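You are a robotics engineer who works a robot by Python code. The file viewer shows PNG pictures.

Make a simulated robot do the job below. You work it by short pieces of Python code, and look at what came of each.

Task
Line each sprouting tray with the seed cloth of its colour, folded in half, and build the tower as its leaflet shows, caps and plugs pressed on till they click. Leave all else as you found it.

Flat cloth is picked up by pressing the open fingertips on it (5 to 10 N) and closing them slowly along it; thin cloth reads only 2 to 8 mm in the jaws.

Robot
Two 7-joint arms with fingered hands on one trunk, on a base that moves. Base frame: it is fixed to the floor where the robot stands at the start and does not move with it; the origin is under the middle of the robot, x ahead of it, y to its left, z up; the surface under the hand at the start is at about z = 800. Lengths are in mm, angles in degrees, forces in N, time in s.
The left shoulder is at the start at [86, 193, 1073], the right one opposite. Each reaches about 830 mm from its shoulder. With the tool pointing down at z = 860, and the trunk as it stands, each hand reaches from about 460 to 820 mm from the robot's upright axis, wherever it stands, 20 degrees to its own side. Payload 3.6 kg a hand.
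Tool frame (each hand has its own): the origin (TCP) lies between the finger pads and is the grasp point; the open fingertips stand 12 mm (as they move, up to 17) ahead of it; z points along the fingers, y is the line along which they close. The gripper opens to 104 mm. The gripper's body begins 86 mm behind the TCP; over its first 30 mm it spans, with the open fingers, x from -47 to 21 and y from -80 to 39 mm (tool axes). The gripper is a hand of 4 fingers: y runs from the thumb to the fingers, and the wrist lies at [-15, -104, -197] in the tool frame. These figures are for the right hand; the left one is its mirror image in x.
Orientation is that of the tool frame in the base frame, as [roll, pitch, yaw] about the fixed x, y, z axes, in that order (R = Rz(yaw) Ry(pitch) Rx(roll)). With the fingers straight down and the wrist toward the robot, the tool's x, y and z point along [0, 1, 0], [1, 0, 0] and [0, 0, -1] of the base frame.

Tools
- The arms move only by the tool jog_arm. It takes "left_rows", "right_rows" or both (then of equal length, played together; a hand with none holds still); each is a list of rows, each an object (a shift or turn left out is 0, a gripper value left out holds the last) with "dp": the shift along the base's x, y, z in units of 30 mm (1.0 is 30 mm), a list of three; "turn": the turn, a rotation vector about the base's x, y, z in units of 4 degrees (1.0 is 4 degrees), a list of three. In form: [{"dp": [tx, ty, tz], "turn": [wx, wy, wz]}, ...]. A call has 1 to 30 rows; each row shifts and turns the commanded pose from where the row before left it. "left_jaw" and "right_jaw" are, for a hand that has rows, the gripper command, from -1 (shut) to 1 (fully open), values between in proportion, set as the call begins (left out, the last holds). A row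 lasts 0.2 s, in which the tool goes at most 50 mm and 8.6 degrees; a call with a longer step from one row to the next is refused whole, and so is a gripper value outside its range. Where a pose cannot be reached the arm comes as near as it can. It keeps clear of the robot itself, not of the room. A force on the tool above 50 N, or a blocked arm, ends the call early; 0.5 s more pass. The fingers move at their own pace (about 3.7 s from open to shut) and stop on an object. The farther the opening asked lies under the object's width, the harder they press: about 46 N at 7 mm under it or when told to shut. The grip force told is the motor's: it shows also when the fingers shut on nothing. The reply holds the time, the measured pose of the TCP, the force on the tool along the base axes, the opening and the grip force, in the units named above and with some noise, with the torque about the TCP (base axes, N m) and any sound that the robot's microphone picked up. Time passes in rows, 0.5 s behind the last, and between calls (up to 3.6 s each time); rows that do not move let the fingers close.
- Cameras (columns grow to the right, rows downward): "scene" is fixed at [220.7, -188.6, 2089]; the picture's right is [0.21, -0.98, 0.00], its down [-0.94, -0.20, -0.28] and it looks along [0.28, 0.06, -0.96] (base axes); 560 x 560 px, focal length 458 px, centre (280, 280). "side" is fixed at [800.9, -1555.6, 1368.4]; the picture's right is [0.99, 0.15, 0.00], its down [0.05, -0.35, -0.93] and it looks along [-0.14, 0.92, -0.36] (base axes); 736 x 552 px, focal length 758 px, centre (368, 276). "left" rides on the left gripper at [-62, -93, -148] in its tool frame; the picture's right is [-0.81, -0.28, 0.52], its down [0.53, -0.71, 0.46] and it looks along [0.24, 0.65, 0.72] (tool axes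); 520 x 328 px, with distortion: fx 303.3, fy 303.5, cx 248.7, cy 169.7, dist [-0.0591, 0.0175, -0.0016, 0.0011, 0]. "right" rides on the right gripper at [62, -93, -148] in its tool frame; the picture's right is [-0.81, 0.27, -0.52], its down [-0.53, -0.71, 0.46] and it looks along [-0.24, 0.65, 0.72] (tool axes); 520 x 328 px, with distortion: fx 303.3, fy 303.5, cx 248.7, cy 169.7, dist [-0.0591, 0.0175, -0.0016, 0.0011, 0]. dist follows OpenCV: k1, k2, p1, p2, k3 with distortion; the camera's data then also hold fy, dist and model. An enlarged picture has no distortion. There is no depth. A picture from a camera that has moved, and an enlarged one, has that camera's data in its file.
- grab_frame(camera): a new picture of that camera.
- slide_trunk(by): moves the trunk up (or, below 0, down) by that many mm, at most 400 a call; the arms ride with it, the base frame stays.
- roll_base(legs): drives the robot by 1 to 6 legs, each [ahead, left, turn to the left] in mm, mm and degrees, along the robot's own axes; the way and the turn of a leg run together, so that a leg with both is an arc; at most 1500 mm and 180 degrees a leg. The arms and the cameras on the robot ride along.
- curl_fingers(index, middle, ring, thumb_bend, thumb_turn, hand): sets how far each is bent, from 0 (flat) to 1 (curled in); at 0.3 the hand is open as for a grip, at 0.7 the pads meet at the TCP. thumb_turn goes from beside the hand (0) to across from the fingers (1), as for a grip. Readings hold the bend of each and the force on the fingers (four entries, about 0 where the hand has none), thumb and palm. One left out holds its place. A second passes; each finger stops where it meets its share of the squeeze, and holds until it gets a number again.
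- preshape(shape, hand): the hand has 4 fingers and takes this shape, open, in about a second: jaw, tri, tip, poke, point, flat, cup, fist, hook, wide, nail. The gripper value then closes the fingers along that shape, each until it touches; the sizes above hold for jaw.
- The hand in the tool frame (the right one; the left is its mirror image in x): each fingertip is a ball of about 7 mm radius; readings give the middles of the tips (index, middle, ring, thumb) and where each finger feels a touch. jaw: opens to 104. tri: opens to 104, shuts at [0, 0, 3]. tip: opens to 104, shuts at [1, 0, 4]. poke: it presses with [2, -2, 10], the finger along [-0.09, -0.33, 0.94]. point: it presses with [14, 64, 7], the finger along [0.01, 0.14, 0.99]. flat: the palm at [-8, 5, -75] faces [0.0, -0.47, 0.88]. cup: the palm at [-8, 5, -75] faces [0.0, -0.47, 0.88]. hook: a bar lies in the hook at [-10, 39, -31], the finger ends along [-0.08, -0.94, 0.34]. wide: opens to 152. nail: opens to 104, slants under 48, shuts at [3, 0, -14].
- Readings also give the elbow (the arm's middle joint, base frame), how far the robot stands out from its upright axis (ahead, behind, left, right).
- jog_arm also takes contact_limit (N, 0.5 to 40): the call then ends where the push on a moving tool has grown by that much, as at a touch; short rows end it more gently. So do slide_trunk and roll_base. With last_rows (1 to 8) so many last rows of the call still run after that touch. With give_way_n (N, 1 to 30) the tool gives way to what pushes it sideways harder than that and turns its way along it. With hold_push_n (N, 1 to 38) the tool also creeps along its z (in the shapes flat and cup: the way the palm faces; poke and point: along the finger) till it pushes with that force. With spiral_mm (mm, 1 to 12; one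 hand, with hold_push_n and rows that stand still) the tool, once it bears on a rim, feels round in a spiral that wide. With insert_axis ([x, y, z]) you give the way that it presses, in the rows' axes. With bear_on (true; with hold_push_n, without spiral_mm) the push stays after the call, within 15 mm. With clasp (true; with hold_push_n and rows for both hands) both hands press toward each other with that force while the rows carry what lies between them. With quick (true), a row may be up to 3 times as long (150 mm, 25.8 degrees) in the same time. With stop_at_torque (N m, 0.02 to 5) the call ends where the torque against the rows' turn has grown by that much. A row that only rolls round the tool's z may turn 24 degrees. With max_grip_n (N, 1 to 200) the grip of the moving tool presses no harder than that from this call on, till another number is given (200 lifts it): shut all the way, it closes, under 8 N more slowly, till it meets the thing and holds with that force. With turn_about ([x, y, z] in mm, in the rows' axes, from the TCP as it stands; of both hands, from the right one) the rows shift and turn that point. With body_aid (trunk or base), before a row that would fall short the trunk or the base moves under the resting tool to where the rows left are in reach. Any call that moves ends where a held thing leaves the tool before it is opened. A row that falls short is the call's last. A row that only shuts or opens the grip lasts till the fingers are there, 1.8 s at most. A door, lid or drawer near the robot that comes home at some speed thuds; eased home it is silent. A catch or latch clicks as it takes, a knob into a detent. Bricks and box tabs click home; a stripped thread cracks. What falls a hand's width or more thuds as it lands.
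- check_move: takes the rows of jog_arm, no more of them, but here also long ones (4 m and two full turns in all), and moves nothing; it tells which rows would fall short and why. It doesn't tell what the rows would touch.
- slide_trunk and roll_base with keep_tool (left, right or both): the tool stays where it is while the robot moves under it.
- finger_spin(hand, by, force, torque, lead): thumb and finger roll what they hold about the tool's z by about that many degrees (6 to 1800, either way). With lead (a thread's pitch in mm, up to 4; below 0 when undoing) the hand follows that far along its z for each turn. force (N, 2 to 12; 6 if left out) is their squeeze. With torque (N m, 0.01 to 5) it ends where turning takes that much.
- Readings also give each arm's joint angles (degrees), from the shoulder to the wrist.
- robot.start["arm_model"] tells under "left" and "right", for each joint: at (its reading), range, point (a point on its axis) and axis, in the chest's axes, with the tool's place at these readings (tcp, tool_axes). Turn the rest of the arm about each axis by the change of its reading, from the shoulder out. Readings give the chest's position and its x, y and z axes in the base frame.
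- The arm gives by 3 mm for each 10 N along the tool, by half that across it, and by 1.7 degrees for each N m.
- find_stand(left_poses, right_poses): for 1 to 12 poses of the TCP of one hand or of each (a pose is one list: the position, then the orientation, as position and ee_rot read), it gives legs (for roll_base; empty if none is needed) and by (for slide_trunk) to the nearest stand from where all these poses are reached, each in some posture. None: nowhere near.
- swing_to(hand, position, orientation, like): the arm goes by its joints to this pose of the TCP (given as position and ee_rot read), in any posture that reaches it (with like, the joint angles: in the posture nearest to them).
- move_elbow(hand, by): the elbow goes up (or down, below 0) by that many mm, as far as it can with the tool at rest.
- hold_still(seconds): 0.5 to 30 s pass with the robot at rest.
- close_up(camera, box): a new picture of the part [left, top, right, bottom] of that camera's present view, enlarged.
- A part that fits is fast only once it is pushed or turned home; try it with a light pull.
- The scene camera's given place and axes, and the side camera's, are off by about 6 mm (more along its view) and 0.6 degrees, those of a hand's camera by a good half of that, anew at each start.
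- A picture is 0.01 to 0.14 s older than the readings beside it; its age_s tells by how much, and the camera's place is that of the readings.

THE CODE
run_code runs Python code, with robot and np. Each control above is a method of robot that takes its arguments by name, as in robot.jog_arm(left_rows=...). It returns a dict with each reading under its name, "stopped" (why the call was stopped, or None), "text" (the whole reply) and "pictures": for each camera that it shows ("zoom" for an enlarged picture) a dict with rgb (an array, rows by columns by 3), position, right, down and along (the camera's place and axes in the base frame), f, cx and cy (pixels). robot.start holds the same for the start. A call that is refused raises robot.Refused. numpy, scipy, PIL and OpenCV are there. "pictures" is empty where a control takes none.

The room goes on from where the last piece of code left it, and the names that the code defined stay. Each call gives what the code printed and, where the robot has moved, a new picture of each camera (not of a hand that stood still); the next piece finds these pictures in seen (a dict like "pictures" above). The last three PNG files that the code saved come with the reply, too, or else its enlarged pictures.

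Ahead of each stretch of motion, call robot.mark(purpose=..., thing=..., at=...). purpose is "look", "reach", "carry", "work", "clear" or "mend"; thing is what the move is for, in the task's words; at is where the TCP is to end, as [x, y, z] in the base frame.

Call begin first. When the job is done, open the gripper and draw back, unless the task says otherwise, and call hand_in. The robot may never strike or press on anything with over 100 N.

Request:
begin()

```text
The code runs in /workdir/runs/start0.
time_s: 0.0
left_position: [542.2, 210.6, 1056.8]
left_ee_rot: [-180.0, 0.1, 90.0]
left_wrist_force: [0.0, 0.0, 0.0]
left_wrist_torque: [0.0, 0.0, 0.0]
left_width: 103.7
left_gripper_force: 0.1
left_shape: jaw
left_bend: [0.3, 0.3, 0.3, 0.3, 0.97]
left_finger forces: [0.0, 0.0, 0.0, 0.0, 0.0, 0.1]
left_fingertips: [[-6.3, 58.5, 2.7], [10.5, 59.2, 3.9], [27.9, 60.3, 0.3], [-0.1, -59.3, 1.7]]
left_joint angles: [129.4, 53.1, -61.5, 108.9, 73.2, -97.8, 49.9]
left_elbow: [292.0, 427.0, 1105.0]
right_position: [527.0, -232.7, 994.4]
right_ee_rot: [180.0, 0.0, 90.0]
right_wrist_force: [0.0, 0.0, 0.0]
right_wrist_torque: [0.0, 0.0, 0.0]
right_width: 103.7
right_gripper_force: 0.1
right_shape: jaw
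right_bend: [0.3, 0.3, 0.3, 0.3, 0.97]
right_finger forces: [0.0, 0.1, 0.1, 0.1, 0.0, 0.1]
right_fingertips: [[6.4, 57.9, 3.0], [-10.9, 58.2, 4.0], [-28.1, 58.7, -0.2], [0.6, -58.9, 2.2]]
right_joint angles: [102.9, 53.8, -38.6, 117.7, -117.6, 102.6, -134.1]
right_elbow: [280.0, -434.0, 1022.0]
trunk travel left (down, up): [-302.0, 234.0]
robot x, y, heading: [1.8, 2.0, -0.0]
stands out: [620.0, 280.0, 500.0, 510.0]
chest position: [69.7, 0.0, 1083.8]
chest axes: [[0.8276, 0.0, -0.5613], [0.0, 1.0, 0.0], [0.5613, 0.0, 0.8276]]
at 0 s; pictures: scene, right, left, side
```

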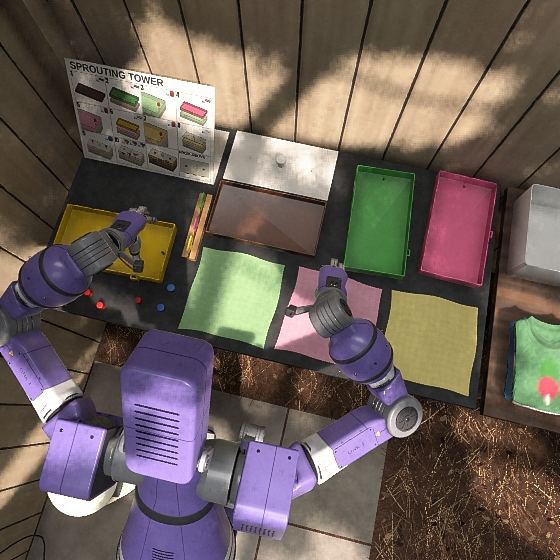

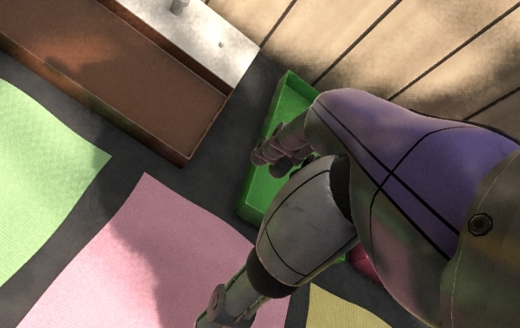

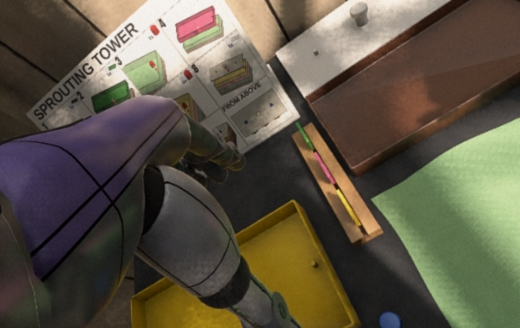

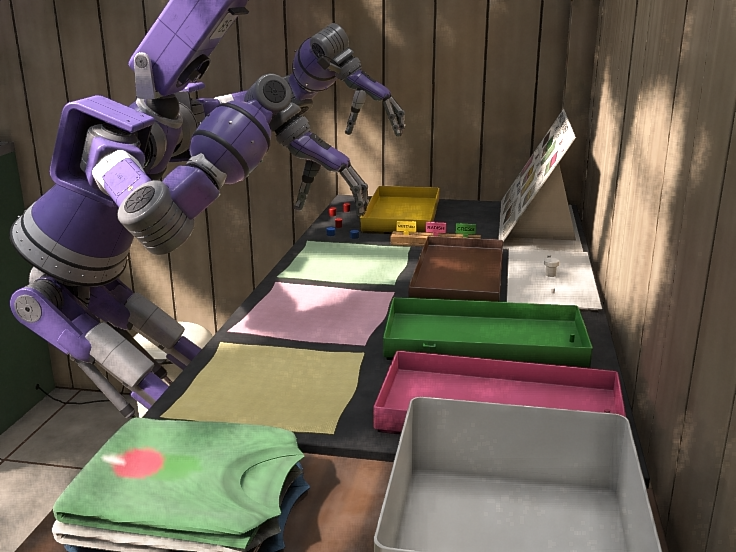

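```python
from PIL import Image
import cv2, json
def save(p, name, s=1):
    im = Image.fromarray(np.asarray(p['rgb']).astype(np.uint8))
    if s!=1: im = im.resize((int(im.width*s), int(im.height*s)), Image.LANCZOS)
    im.save(name)
def cu(cam, box, name=None):
    r = robot.close_up(camera=cam, box=box)
    p = r['pictures']['zoom']
    if name: save(p, name)
    return p
z1 = cu('scene',[55,50,225,195],'a.png')
print(z1['rgb'].shape, {k:v for k,v in z1.items() if k!='rgb'})
print(robot.start.keys())
print(robot.start['arm_model'])
```

```text
(560, 560, 3) {'position': array([ 220.7, -188.6, 2089. ]), 'right': array([ 0.2093, -0.9778,  0.    ]), 'down': array([-0.9376, -0.2007, -0.2841]), 'along': array([ 0.2778,  0.0595, -0.9588]), 'f': 1510.5, 'cx': 741.2, 'cy': 798.8, 'age_s': 0.025}
dict_keys(['stopped', 'text', 'time_s', 'left_position', 'left_ee_rot', 'left_wrist_force', 'left_wrist_torque', 'left_width', 'left_gripper_force', 'left_shape', 'left_bend', 'left_finger forces', 'left_fingertips', 'left_joint angles', 'left_elbow', 'right_position', 'right_ee_rot', 'right_wrist_force', 'right_wrist_torque', 'right_width', 'right_gripper_force', 'right_shape', 'right_bend', 'right_finger forces', 'right_fingertips', 'right_joint angles', 'right_elbow', 'trunk travel left (down, up)', 'robot x, y, heading', 'stands out', 'chest position', 'chest axes', 'pictures', 'arm_model'])
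{'left': {'at': [129.39, 53.14, -61.47, 108.86, 73.19, -97.77, 49.87], 'range': [[-66.0, 170.0], [-23.0, 147.0], [-147.0, 147.0], [2.0, 144.0], [-164.0, 164.0], [-115.0, 115.0], [-172.0, 172.0]], 'point': [[20.0, 124.6, 0.0], [20.0, 192.6, 0.0], [63.4, 267.5, 35.6], [171.6, 426.9, 142.5], [193.8, 374.2, 220.5], [209.0, 225.9, 347.5], [261.0, 225.8, 329.7]], 'axis': [[0.0, -1.0, 0.0], [-0.6346, 0.0, 0.7728], [-0.4636, -0.8002, -0.3806], [0.8529, -0.2865, -0.4365], [-0.0774, 0.7573, -0.6484], [-0.2476, -0.6446, -0.7233], [-0.9464, 0.0013, 0.3229]], 'slides': [False, False, False, False, False, False, False], 'tcp': [406.2, 210.6, 242.9], 'tool_axes': [[0.0012, 1.0, -0.0005], [0.8275, -0.0007, 0.5615], [0.5615, -0.001, -0.8275]]}, 'right': {'at': [102.89, 53.85, -38.57, 117.72, -117.62, 102.59, -134.09], 'range': [[-66.0, 170.0], [-23.0, 147.0], [-147.0, 147.0], [2.0, 144.0], [-164.0, 164.0], [-115.0, 115.0], [-172.0, 172.0]], 'point': [[20.0, -124.6, 0.0], [20.0, -192.6, 0.0], [73.8, -268.2, 12.3], [208.6, -433.8, 66.6], [228.9, -385.0, 147.5], [231.4, -247.7, 287.1], [283.4, -247.7, 269.4]], 'axis': [[0.0, -1.0, 0.0], [0.2231, 0.0, -0.9748], [0.5751, -0.8075, 0.1316], [-0.7545, -0.4612, 0.4669], [0.0125, 0.7012, 0.7129], [-0.2316, 0.6956, -0.6801], [0.9466, -0.0001, -0.3224]], 'slides': [False, False, False, False, False, False, False], 'tcp': [428.6, -232.8, 182.7], 'tool_axes': [[0.0, 1.0, -0.0002], [0.8272, 0.0001, 0.5619], [0.5619, -0.0002, -0.8272]]}}
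at 0 s; pictures: a.png
```

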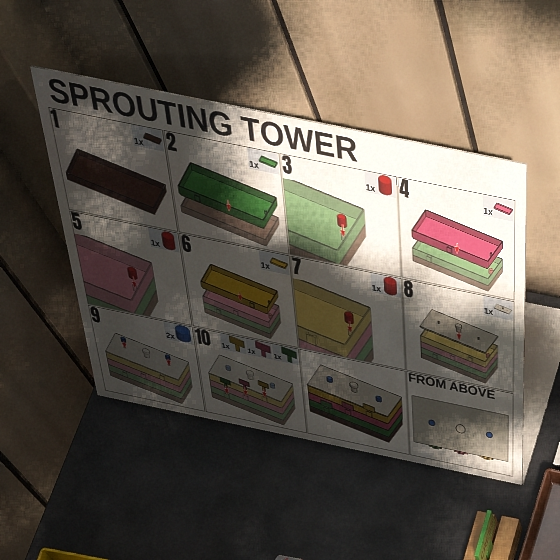

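```python
def cus(cam, box, name, s=2, gamma=1.0):
    p = cu(cam, box)
    a = np.asarray(p['rgb']).astype(float)/255
    a = (a**gamma*255).astype(np.uint8)
    im = Image.fromarray(a); im = im.resize((int(im.width*s), int(im.height*s)), Image.LANCZOS); im.save(name)
    return p
cus('scene',[66,76,146,156],'a.png',1.6,0.7)
cus('scene',[136,90,216,170],'b.png',1.6,0.8)
cus('scene',[78,116,158,196],'c.png',1.6,0.6)
```

```text
at 0 s; pictures: a.png, b.png, c.png
```

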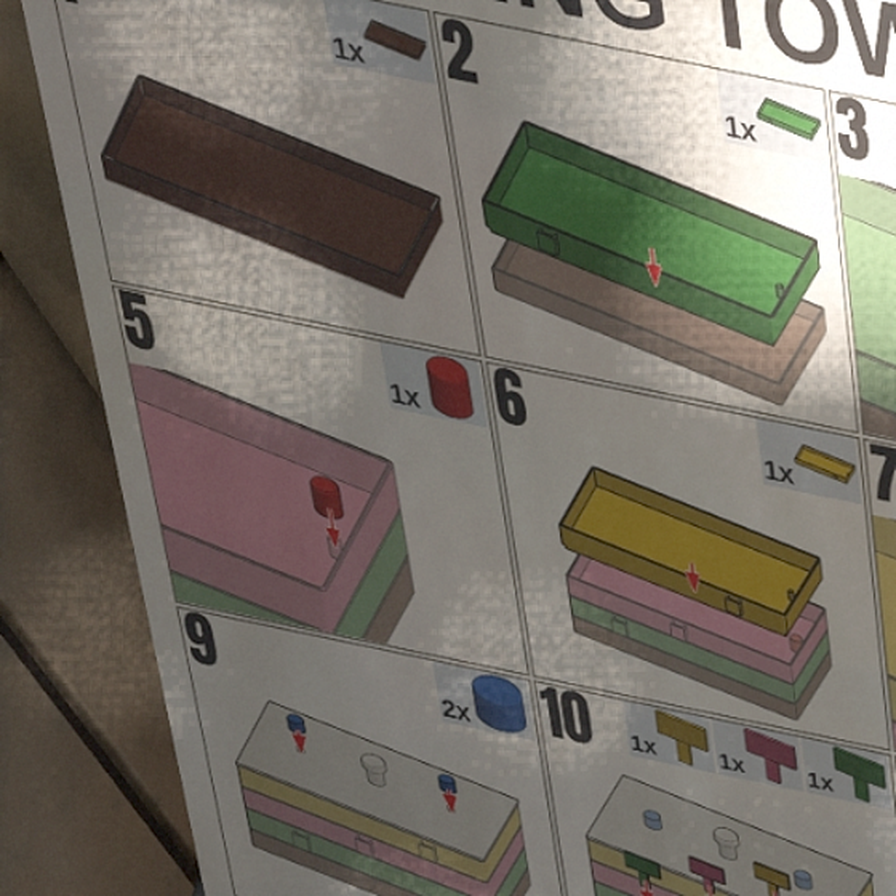

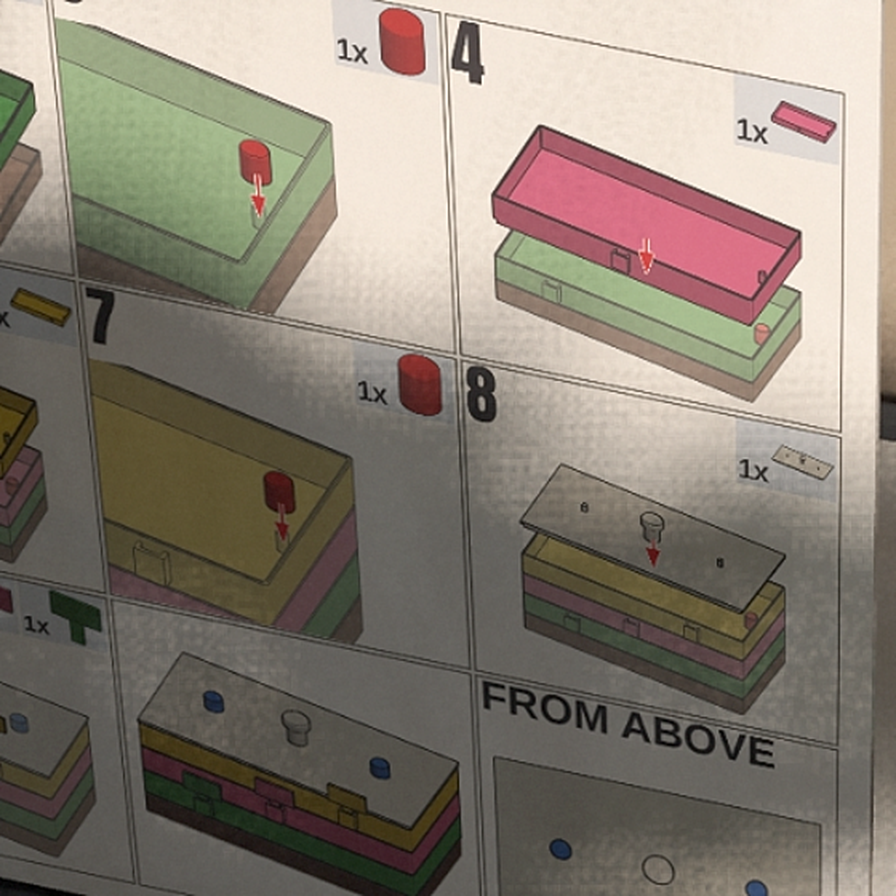

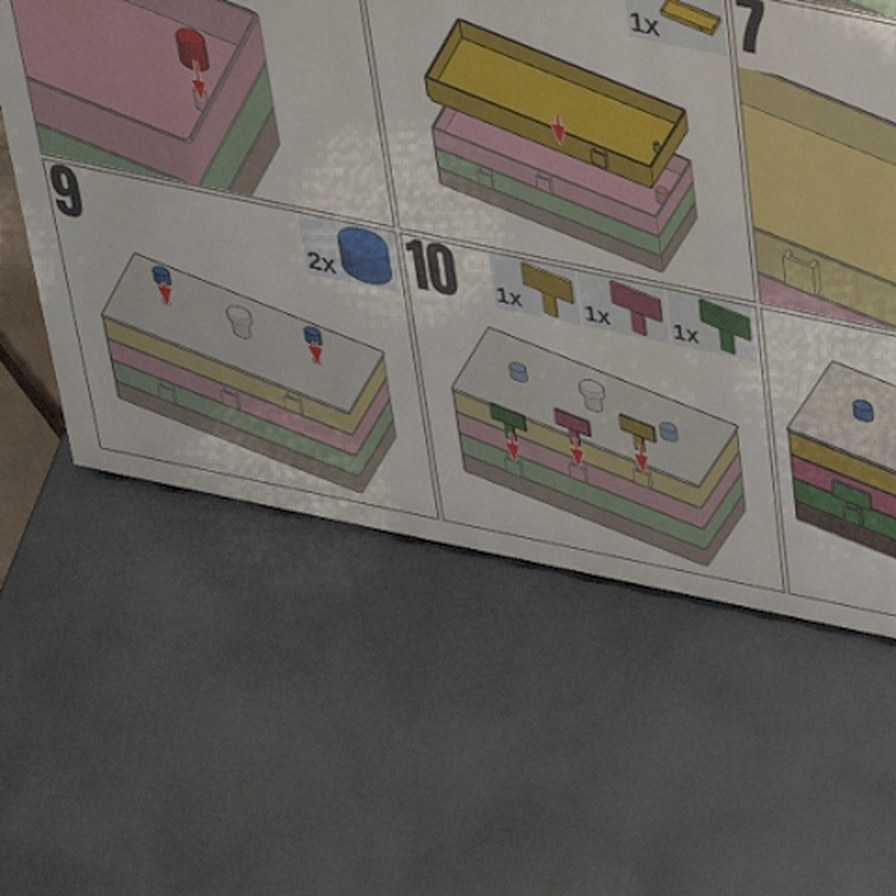

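```python
P={}
P['s1']=cus('scene',[45,180,225,360],'a.png',1.8,0.7)
P['s2']=cus('scene',[170,115,350,295],'b.png',1.8,0.8)
P['s3']=cus('scene',[330,140,510,320],'c.png',1.8,0.8)
```

```text
at 0 s; pictures: a.png, b.png, c.png
```

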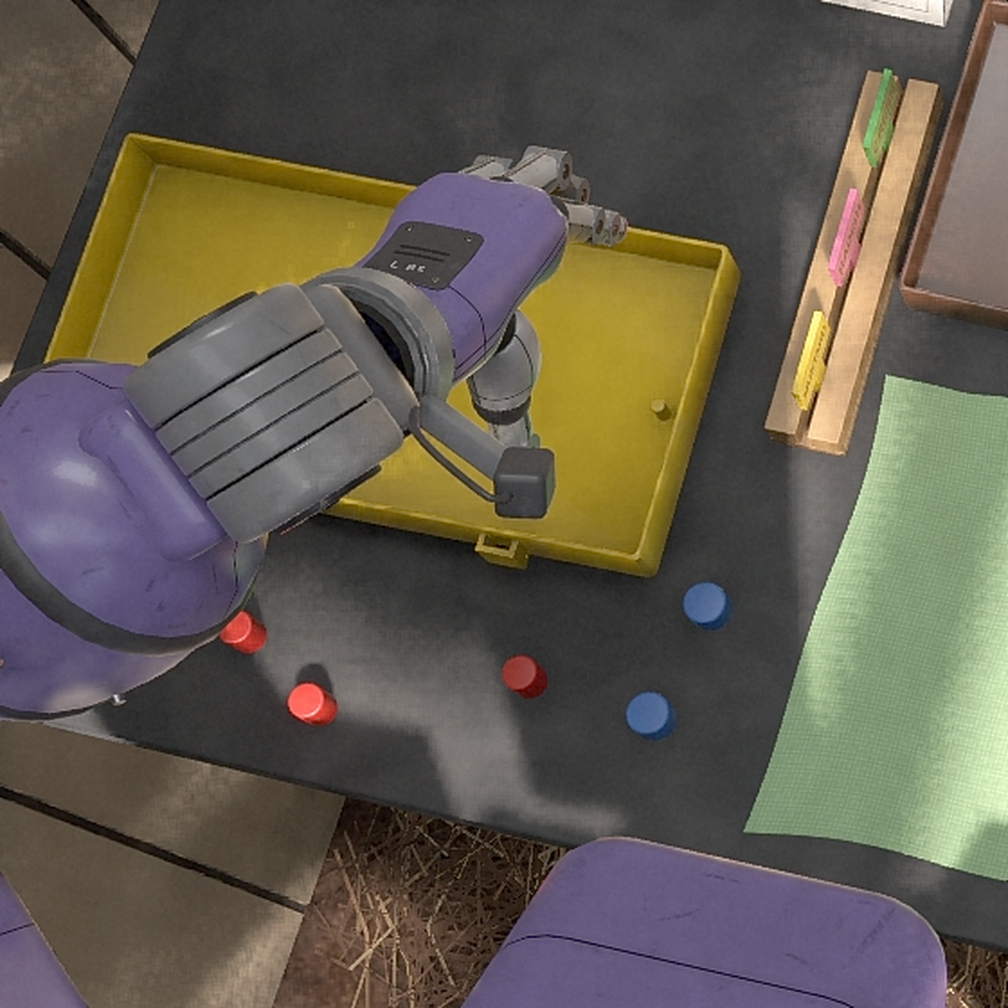

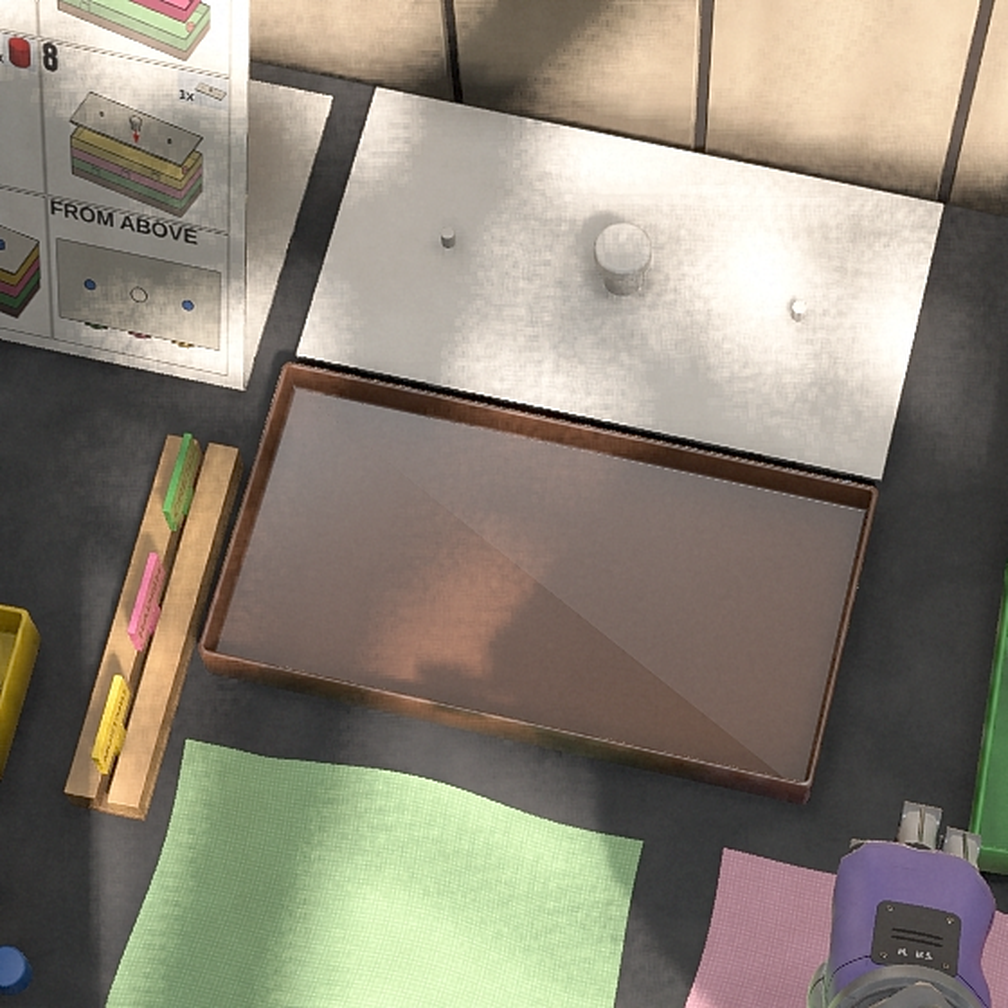

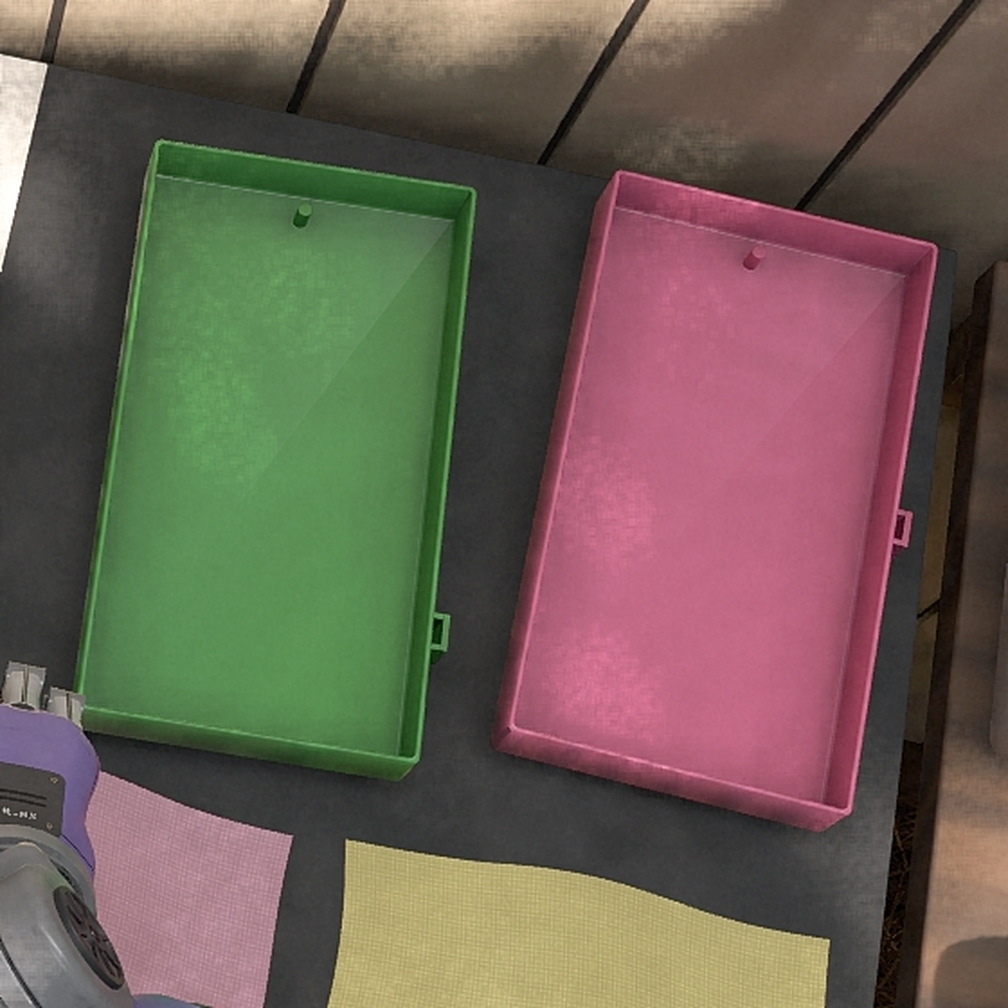

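```python
P['d1']=cus('side',[310,170,490,305],'a.png',1.5,0.7)
P['d2']=cus('side',[400,200,620,365],'b.png',1.5,0.8)
P['d3']=cus('side',[360,270,640,480],'c.png',1.5,0.8)
print(P['d1']['rgb'].shape)
```

```text
(552, 736, 3)
at 0 s; pictures: a.png, b.png, c.png
```

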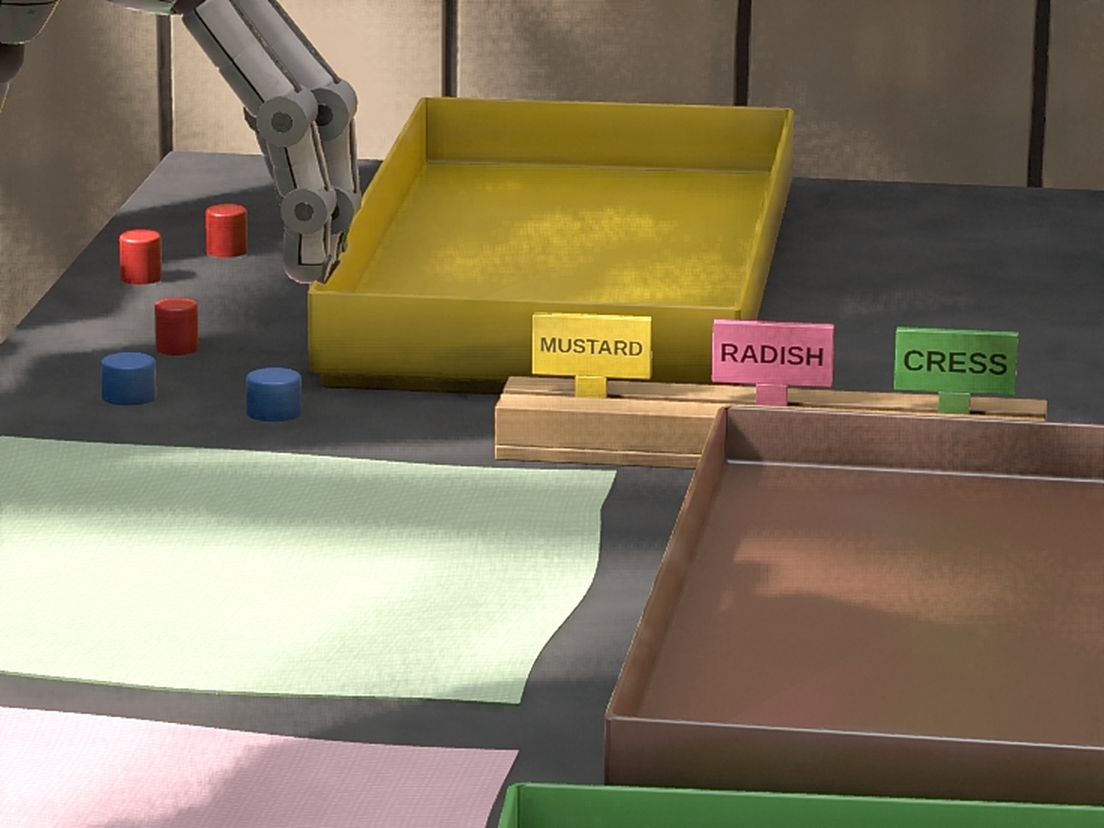

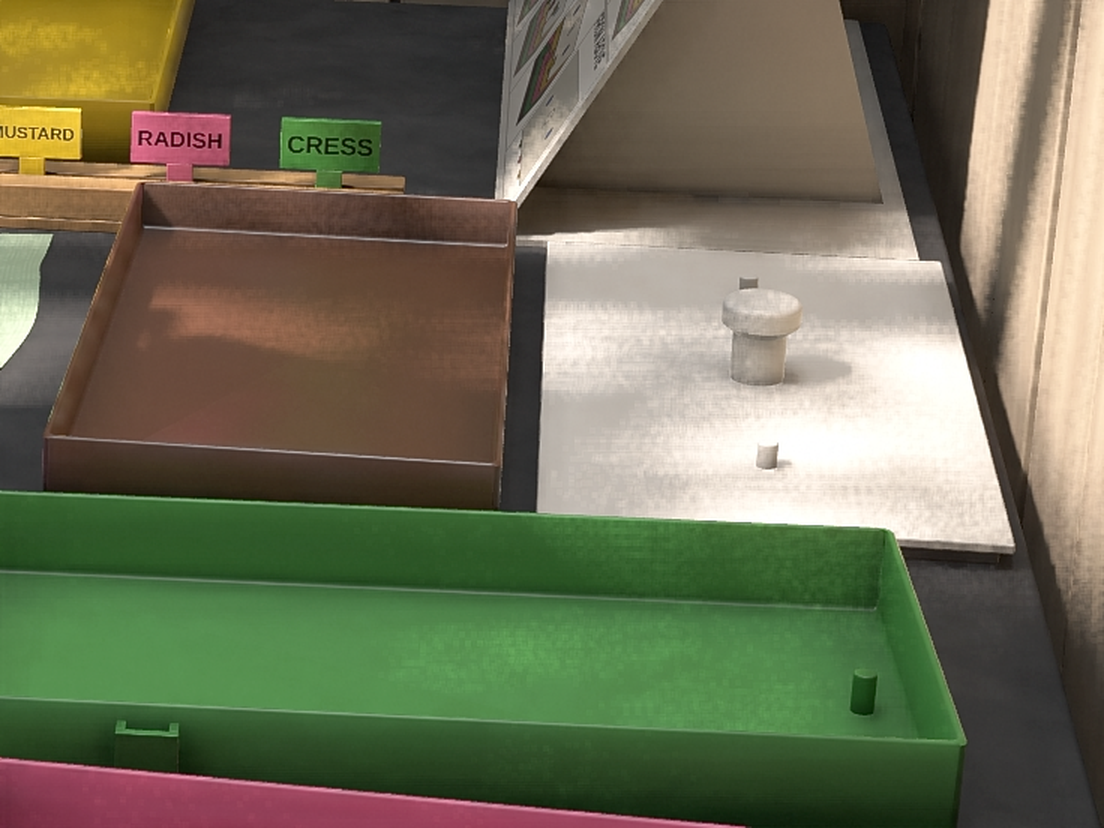

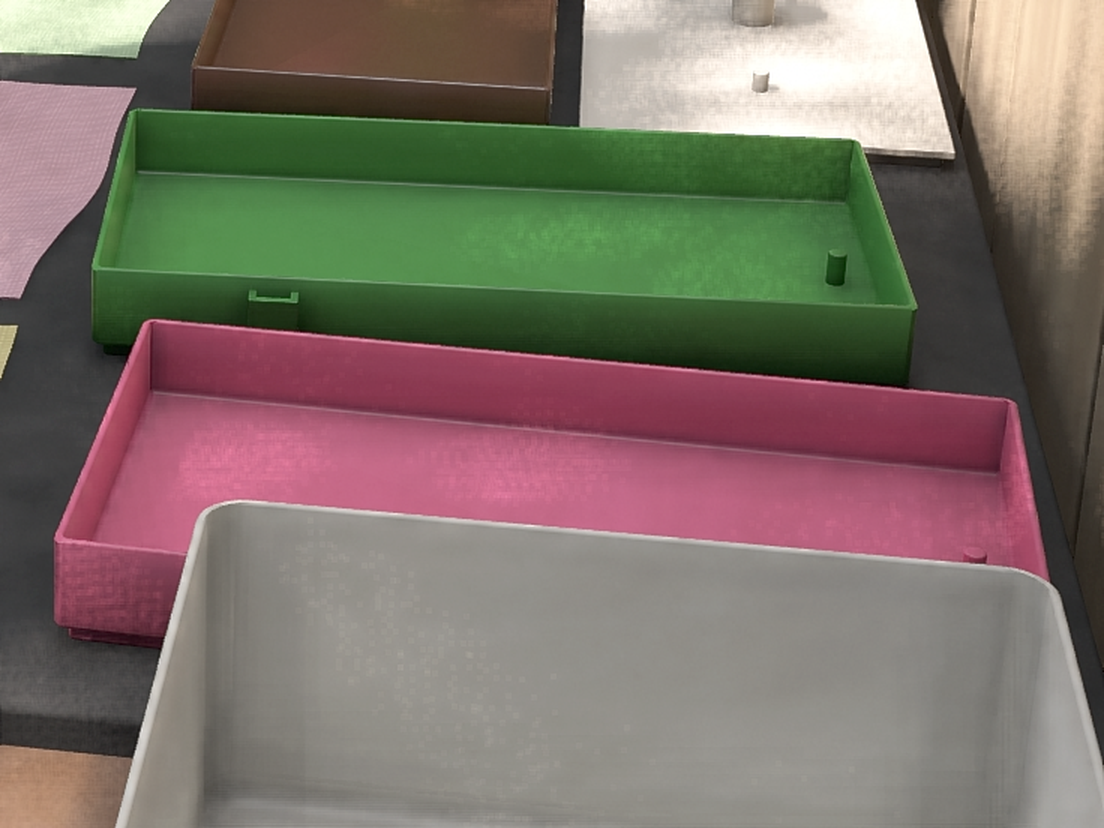

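```python
np.set_printoptions(precision=1, suppress=True, linewidth=150)
def ray(p,u,v,s=1):
    u=u/s; v=v/s
    if p.get('dist') is not None:
        K=np.array([[p.get('fx',p.get('f')),0,p['cx']],[0,p.get('fy',p.get('f')),p['cy']],[0,0,1]])
        xy=cv2.undistortPoints(np.array([[[u,v]]],float),K,np.array(p['dist'],float))[0,0]
    else:
        xy=((u-p['cx'])/p['f'],(v-p['cy'])/p['f'])
    d=np.array(p['along'])+xy[0]*np.array(p['right'])+xy[1]*np.array(p['down'])
    return np.array(p['position'],float), d/np.linalg.norm(d)
def onz(p,u,v,z,s=1):
    o,d=ray(p,u,v,s); t=(z-o[2])/d[2]; return o+t*d
def tri(*rs):
    A=np.zeros((3,3)); b=np.zeros(3)
    for o,d in rs:
        M=np.eye(3)-np.outer(d,d); A+=M; b+=M@o
    x=np.linalg.solve(A,b)
    e=[np.linalg.norm((np.eye(3)-np.outer(d,d))@(x-o)) for o,d in rs]
    return x, np.round(e,1)
def proj(p,X,s=1):
    X=np.atleast_2d(np.array(X,float))-np.array(p['position'])
    c=np.stack([X@np.array(p['right']),X@np.array(p['down']),X@np.array(p['along'])],1)
    if p.get('dist') is not None:
        K=np.array([[p.get('fx',p.get('f')),0,p['cx']],[0,p.get('fy',p.get('f')),p['cy']],[0,0,1]])
        uv=cv2.projectPoints(c,np.zeros(3),np.zeros(3),K,np.array(p['dist'],float))[0][:,0]
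    else:
        uv=c[:,:2]/c[:,2:]*p['f']+[p['cx'],p['cy']]
    return uv*s
pairs={
'g_nl':(('s3',78,708),('d3',133,111)),
'g_fl':(('s3',158,142),('d3',858,141)),
'g_fr':(('s3',476,189),('d3',916,307)),
'g_nr':(('s3',418,762),('d3',93,267)),
'p_nl':(('s3',508,728),('d3',147,321)),
'p_fl':(('s3',617,171),('d3',1015,401)),
'p_nr':(('s3',851,813),('d3',56,540)),
'gpeg':(('s3',304,209),('d3',837,253)),
'gpegb':(('s3',300,222),('d3',835,283)),
'b_nl':(('s2',202,648),('d2',139,183)),
'b_fl':(('s2',287,364),('d2',516,202)),
'b_fr':(('s2',878,488),('d2',500,464)),
'b_nr':(('s2',811,786),('d2',46,435)),
'l_nl':(('s2',297,356),('d2',548,241)),
'l_fl':(('s2',376,87),('d2',940,262)),
'l_fr':(('s2',943,205),('d2',1014,547)),
'knob':(('s2',623,249),('d2',762,301)),
'lpegR':(('s2',798,304),('d2',767,444)),
'y_fl':(('s1',129,134),('d1',793,109)),
'y_fr':(('s1',726,244),('d1',742,309)),
'y_nr':(('s1',642,558),('d1',310,291)),
'r1':(('s1',237,627),('d1',226,209)),
'r2':(('s1',307,699),('d1',140,235)),
'r3':(('s1',520,672),('d1',176,304)),
'b1':(('s1',705,604),('d1',274,375)),
'b2':(('s1',648,714),('d1',128,360)),
'gc_fl':(('s2',187,741),('d1',616,471)),
'gc_fr':(('s2',643,842),('d1',520,703)),
'pc_fl':(('s2',724,849),('d1',519,750)),
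'pc_fr':(('s3',292,835),('d3',21,297)),
'yc_fl':(('s3',346,841),('d3',17,325)),
'lab_g_f':(('s1',889,70),('d1',1019,332)),
'lab_y_n':(('s1',796,395),('d1',533,314)),
}
T={}
for k,(a,b) in pairs.items():
    x,e=tri(ray(P[a[0]],a[1],a[2],1.8),ray(P[b[0]],b[1],b[2],1.5)); T[k]=x; print(k,x,e)
```

```text
g_nl [ 658.1 -282.4  839. ] [2.8 2.8]
g_fl [ 987.  -269.2  840.3] [3.8 3.8]
g_fr [ 992.3 -442.5  842.4] [4.8 4.8]
g_nr [ 663.5 -456.2  841.9] [4. 4.]
p_nl [ 691.1 -498.9  840.7] [4.5 4.5]
p_fl [1019.6 -516.3  841.5] [5. 5.]
p_nr [ 680.8 -673.3  843. ] [5.4 5.4]
gpeg [ 971.8 -355.5  824. ] [4.7 4.7]
gpegb [ 971.9 -356.3  810.1] [4.5 4.5]
b_nl [687.7 135.7 825.5] [2.2 2.2]
b_fl [860.4 132.9 825.5] [1.8 1.8]
b_fr [ 851.1 -197.7  828.6] [3.6 3.6]
b_nr [ 677.7 -194.5  828.3] [2.7 2.7]
l_nl [875.9 133.4 807.2] [1.6 1.6]
l_fl [1051.6  130.8  807.6] [2.7 2.7]
l_fr [1041.5 -201.8  808.9] [3.9 3.9]
knob [957.9 -34.5 842. ] [2.6 2.6]
lpegR [ 956.2 -134.   818.6] [4.5 4.5]
y_fl [684.8 561.5 834.2] [0.8 0.8]
y_fr [687.2 229.8 836.4] [1.3 1.3]
y_nr [512.5 224.4 837.3] [0.1 0.1]
r1 [440.4 426.2 812.9] [1.4 1.4]
r2 [411.2 378.6 813.1] [0.8 0.8]
r3 [447.  276.2 813.5] [0.4 0.4]
b1 [502.2 194.5 810.5] [0.3 0.3]
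b2 [440.2 207.1 809.9] [0.4 0.4]
gc_fl [646.2 137.7 796.7] [0.8 0.8]
gc_fr [ 639.8 -113.5  798.5] [2. 2.]
pc_fl [ 644.6 -156.2  799. ] [2.1 2.1]
pc_fr [ 625.5 -406.2  801.1] [3.6 3.6]
yc_fl [ 628.1 -434.   801.6] [3.5 3.5]
lab_g_f [797.  167.6 850.6] [1.2 1.2]
lab_y_n [609.8 167.7 849. ] [0.7 0.7]
at 0 s; pictures: none, as the robot has not moved
```

```python
P['s4']=cus('scene',[165,220,345,400],'a.png',1.8,0.9)
P['s5']=cus('scene',[320,250,500,430],'b.png',1.8,0.9)
P['d4']=cus('side',[0,200,400,500],'c.png',1.5,0.6)
```

```text
at 0 s; pictures: a.png, b.png, c.png
```

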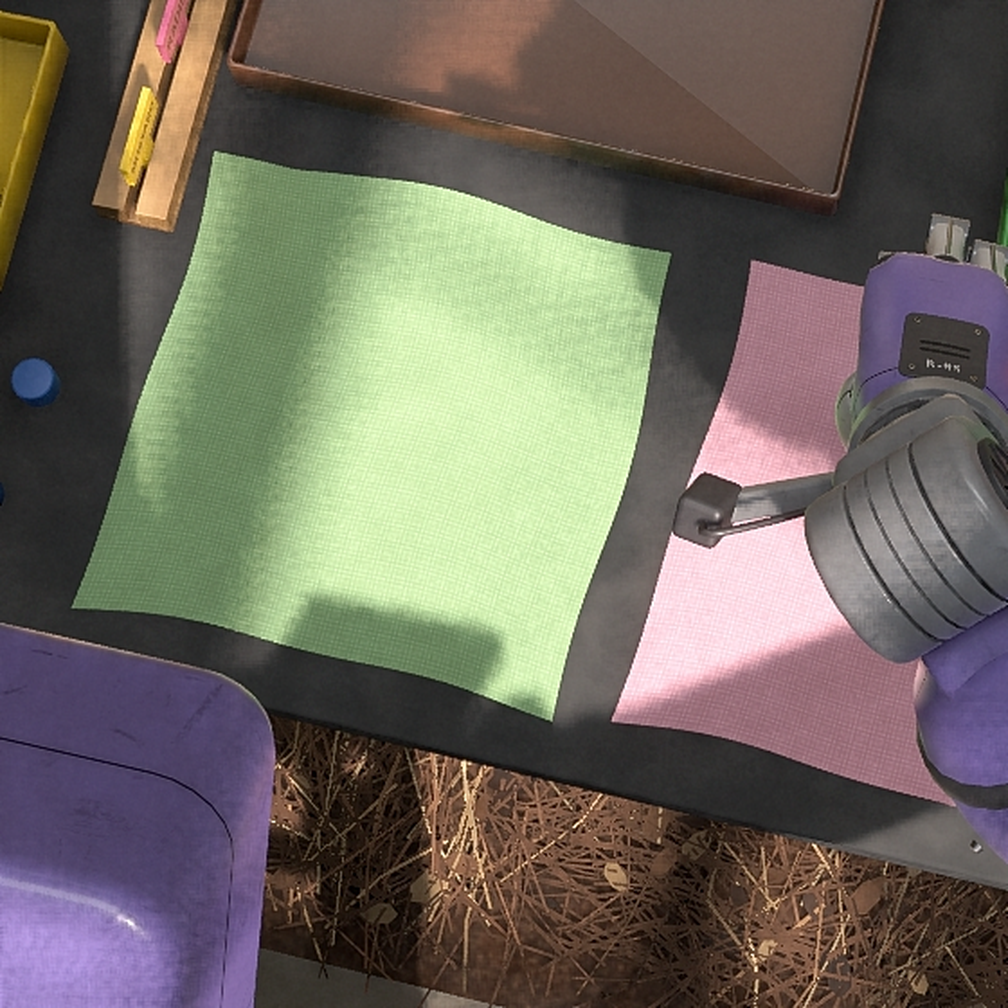

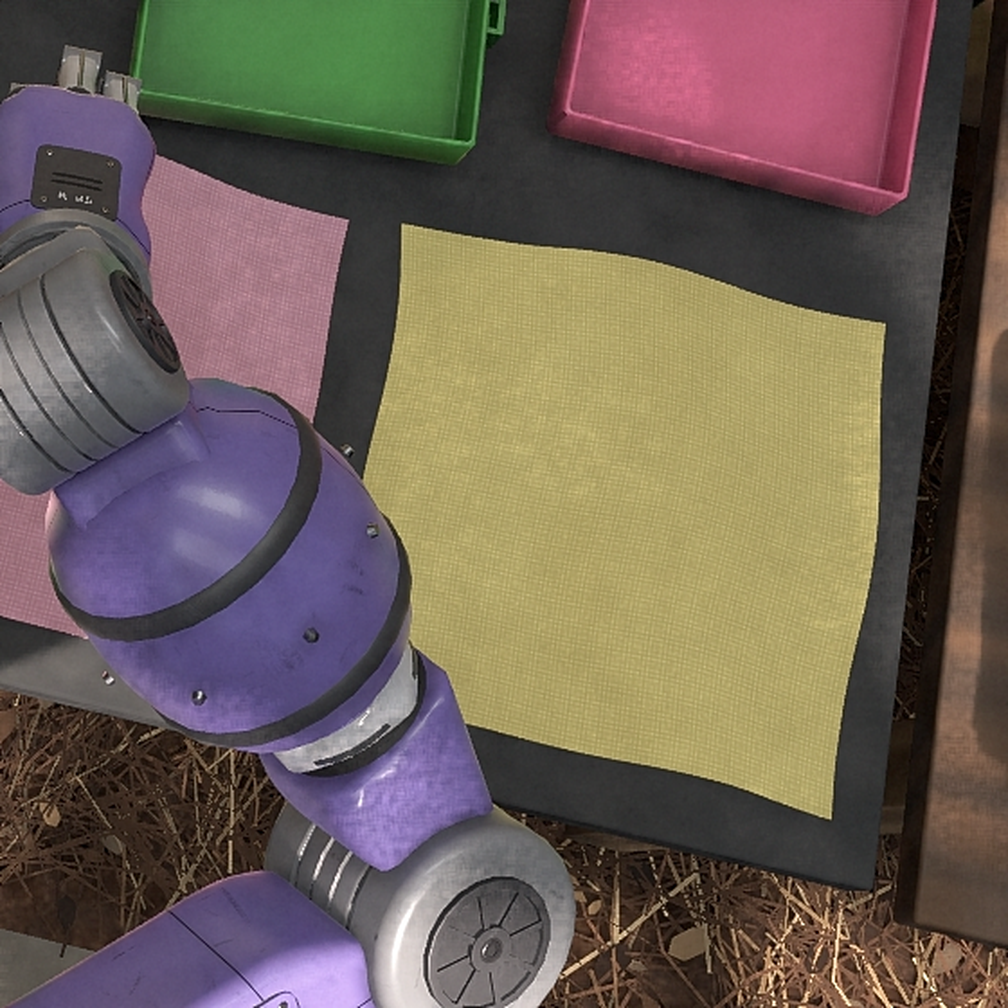

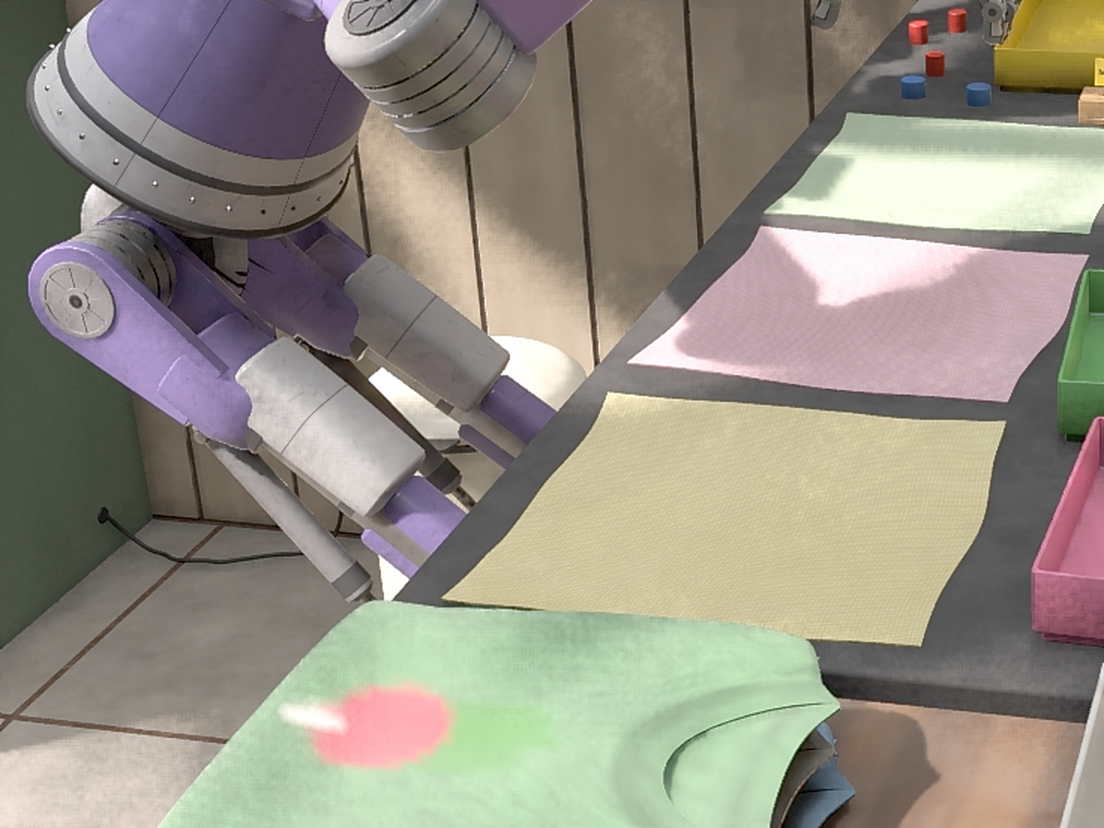

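```python
P['l1']=cus('left',[260,0,520,164],'a.png',2,0.8)
P['l2']=cus('left',[240,110,440,328],'b.png',2,0.7)
P['r1']=cus('right',[60,0,340,240],'c.png',2,0.8)
for k in ['l1','l2','r1']: print(P[k]['rgb'].shape,{a:b for a,b in P[k].items() if a!='rgb'})
print({a:b for a,b in robot.start['pictures']['left'].items() if a!='rgb'})
```

```text
(327, 520, 3) {'position': array([ 449.9,  147.9, 1204.8]), 'right': array([-0.3, -0.8, -0.5]), 'down': array([-0.7,  0.5, -0.5]), 'along': array([ 0.6,  0.2, -0.7]), 'f': 580.9, 'cx': -21.7, 'cy': 337.7, 'age_s': 0.025}
(327, 520, 3) {'position': array([ 449.9,  147.9, 1204.8]), 'right': array([-0.3, -0.8, -0.5]), 'down': array([-0.7,  0.5, -0.5]), 'along': array([ 0.6,  0.2, -0.7]), 'f': 441.7, 'cx': 122.4, 'cy': 88.3, 'age_s': 0.025}
(327, 520, 3) {'position': array([ 432.8, -169.5, 1142.9]), 'right': array([ 0.3, -0.8,  0.5]), 'down': array([-0.7, -0.5, -0.5]), 'along': array([ 0.6, -0.2, -0.7]), 'f': 401.2, 'cx': 327.9, 'cy': 231.7, 'age_s': 0.027}
{'position': array([ 449.9,  147.9, 1204.8]), 'right': array([-0.3, -0.8, -0.5]), 'down': array([-0.7,  0.5, -0.5]), 'along': array([ 0.6,  0.2, -0.7]), 'f': 303.3, 'cx': 248.7, 'cy': 169.7, 'fy': 303.5, 'dist': array([-0.1,  0. , -0. ,  0. ,  0. ]), 'model': 'radial', 'age_s': 0.025}
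at 0 s; pictures: a.png, b.png, c.png
```

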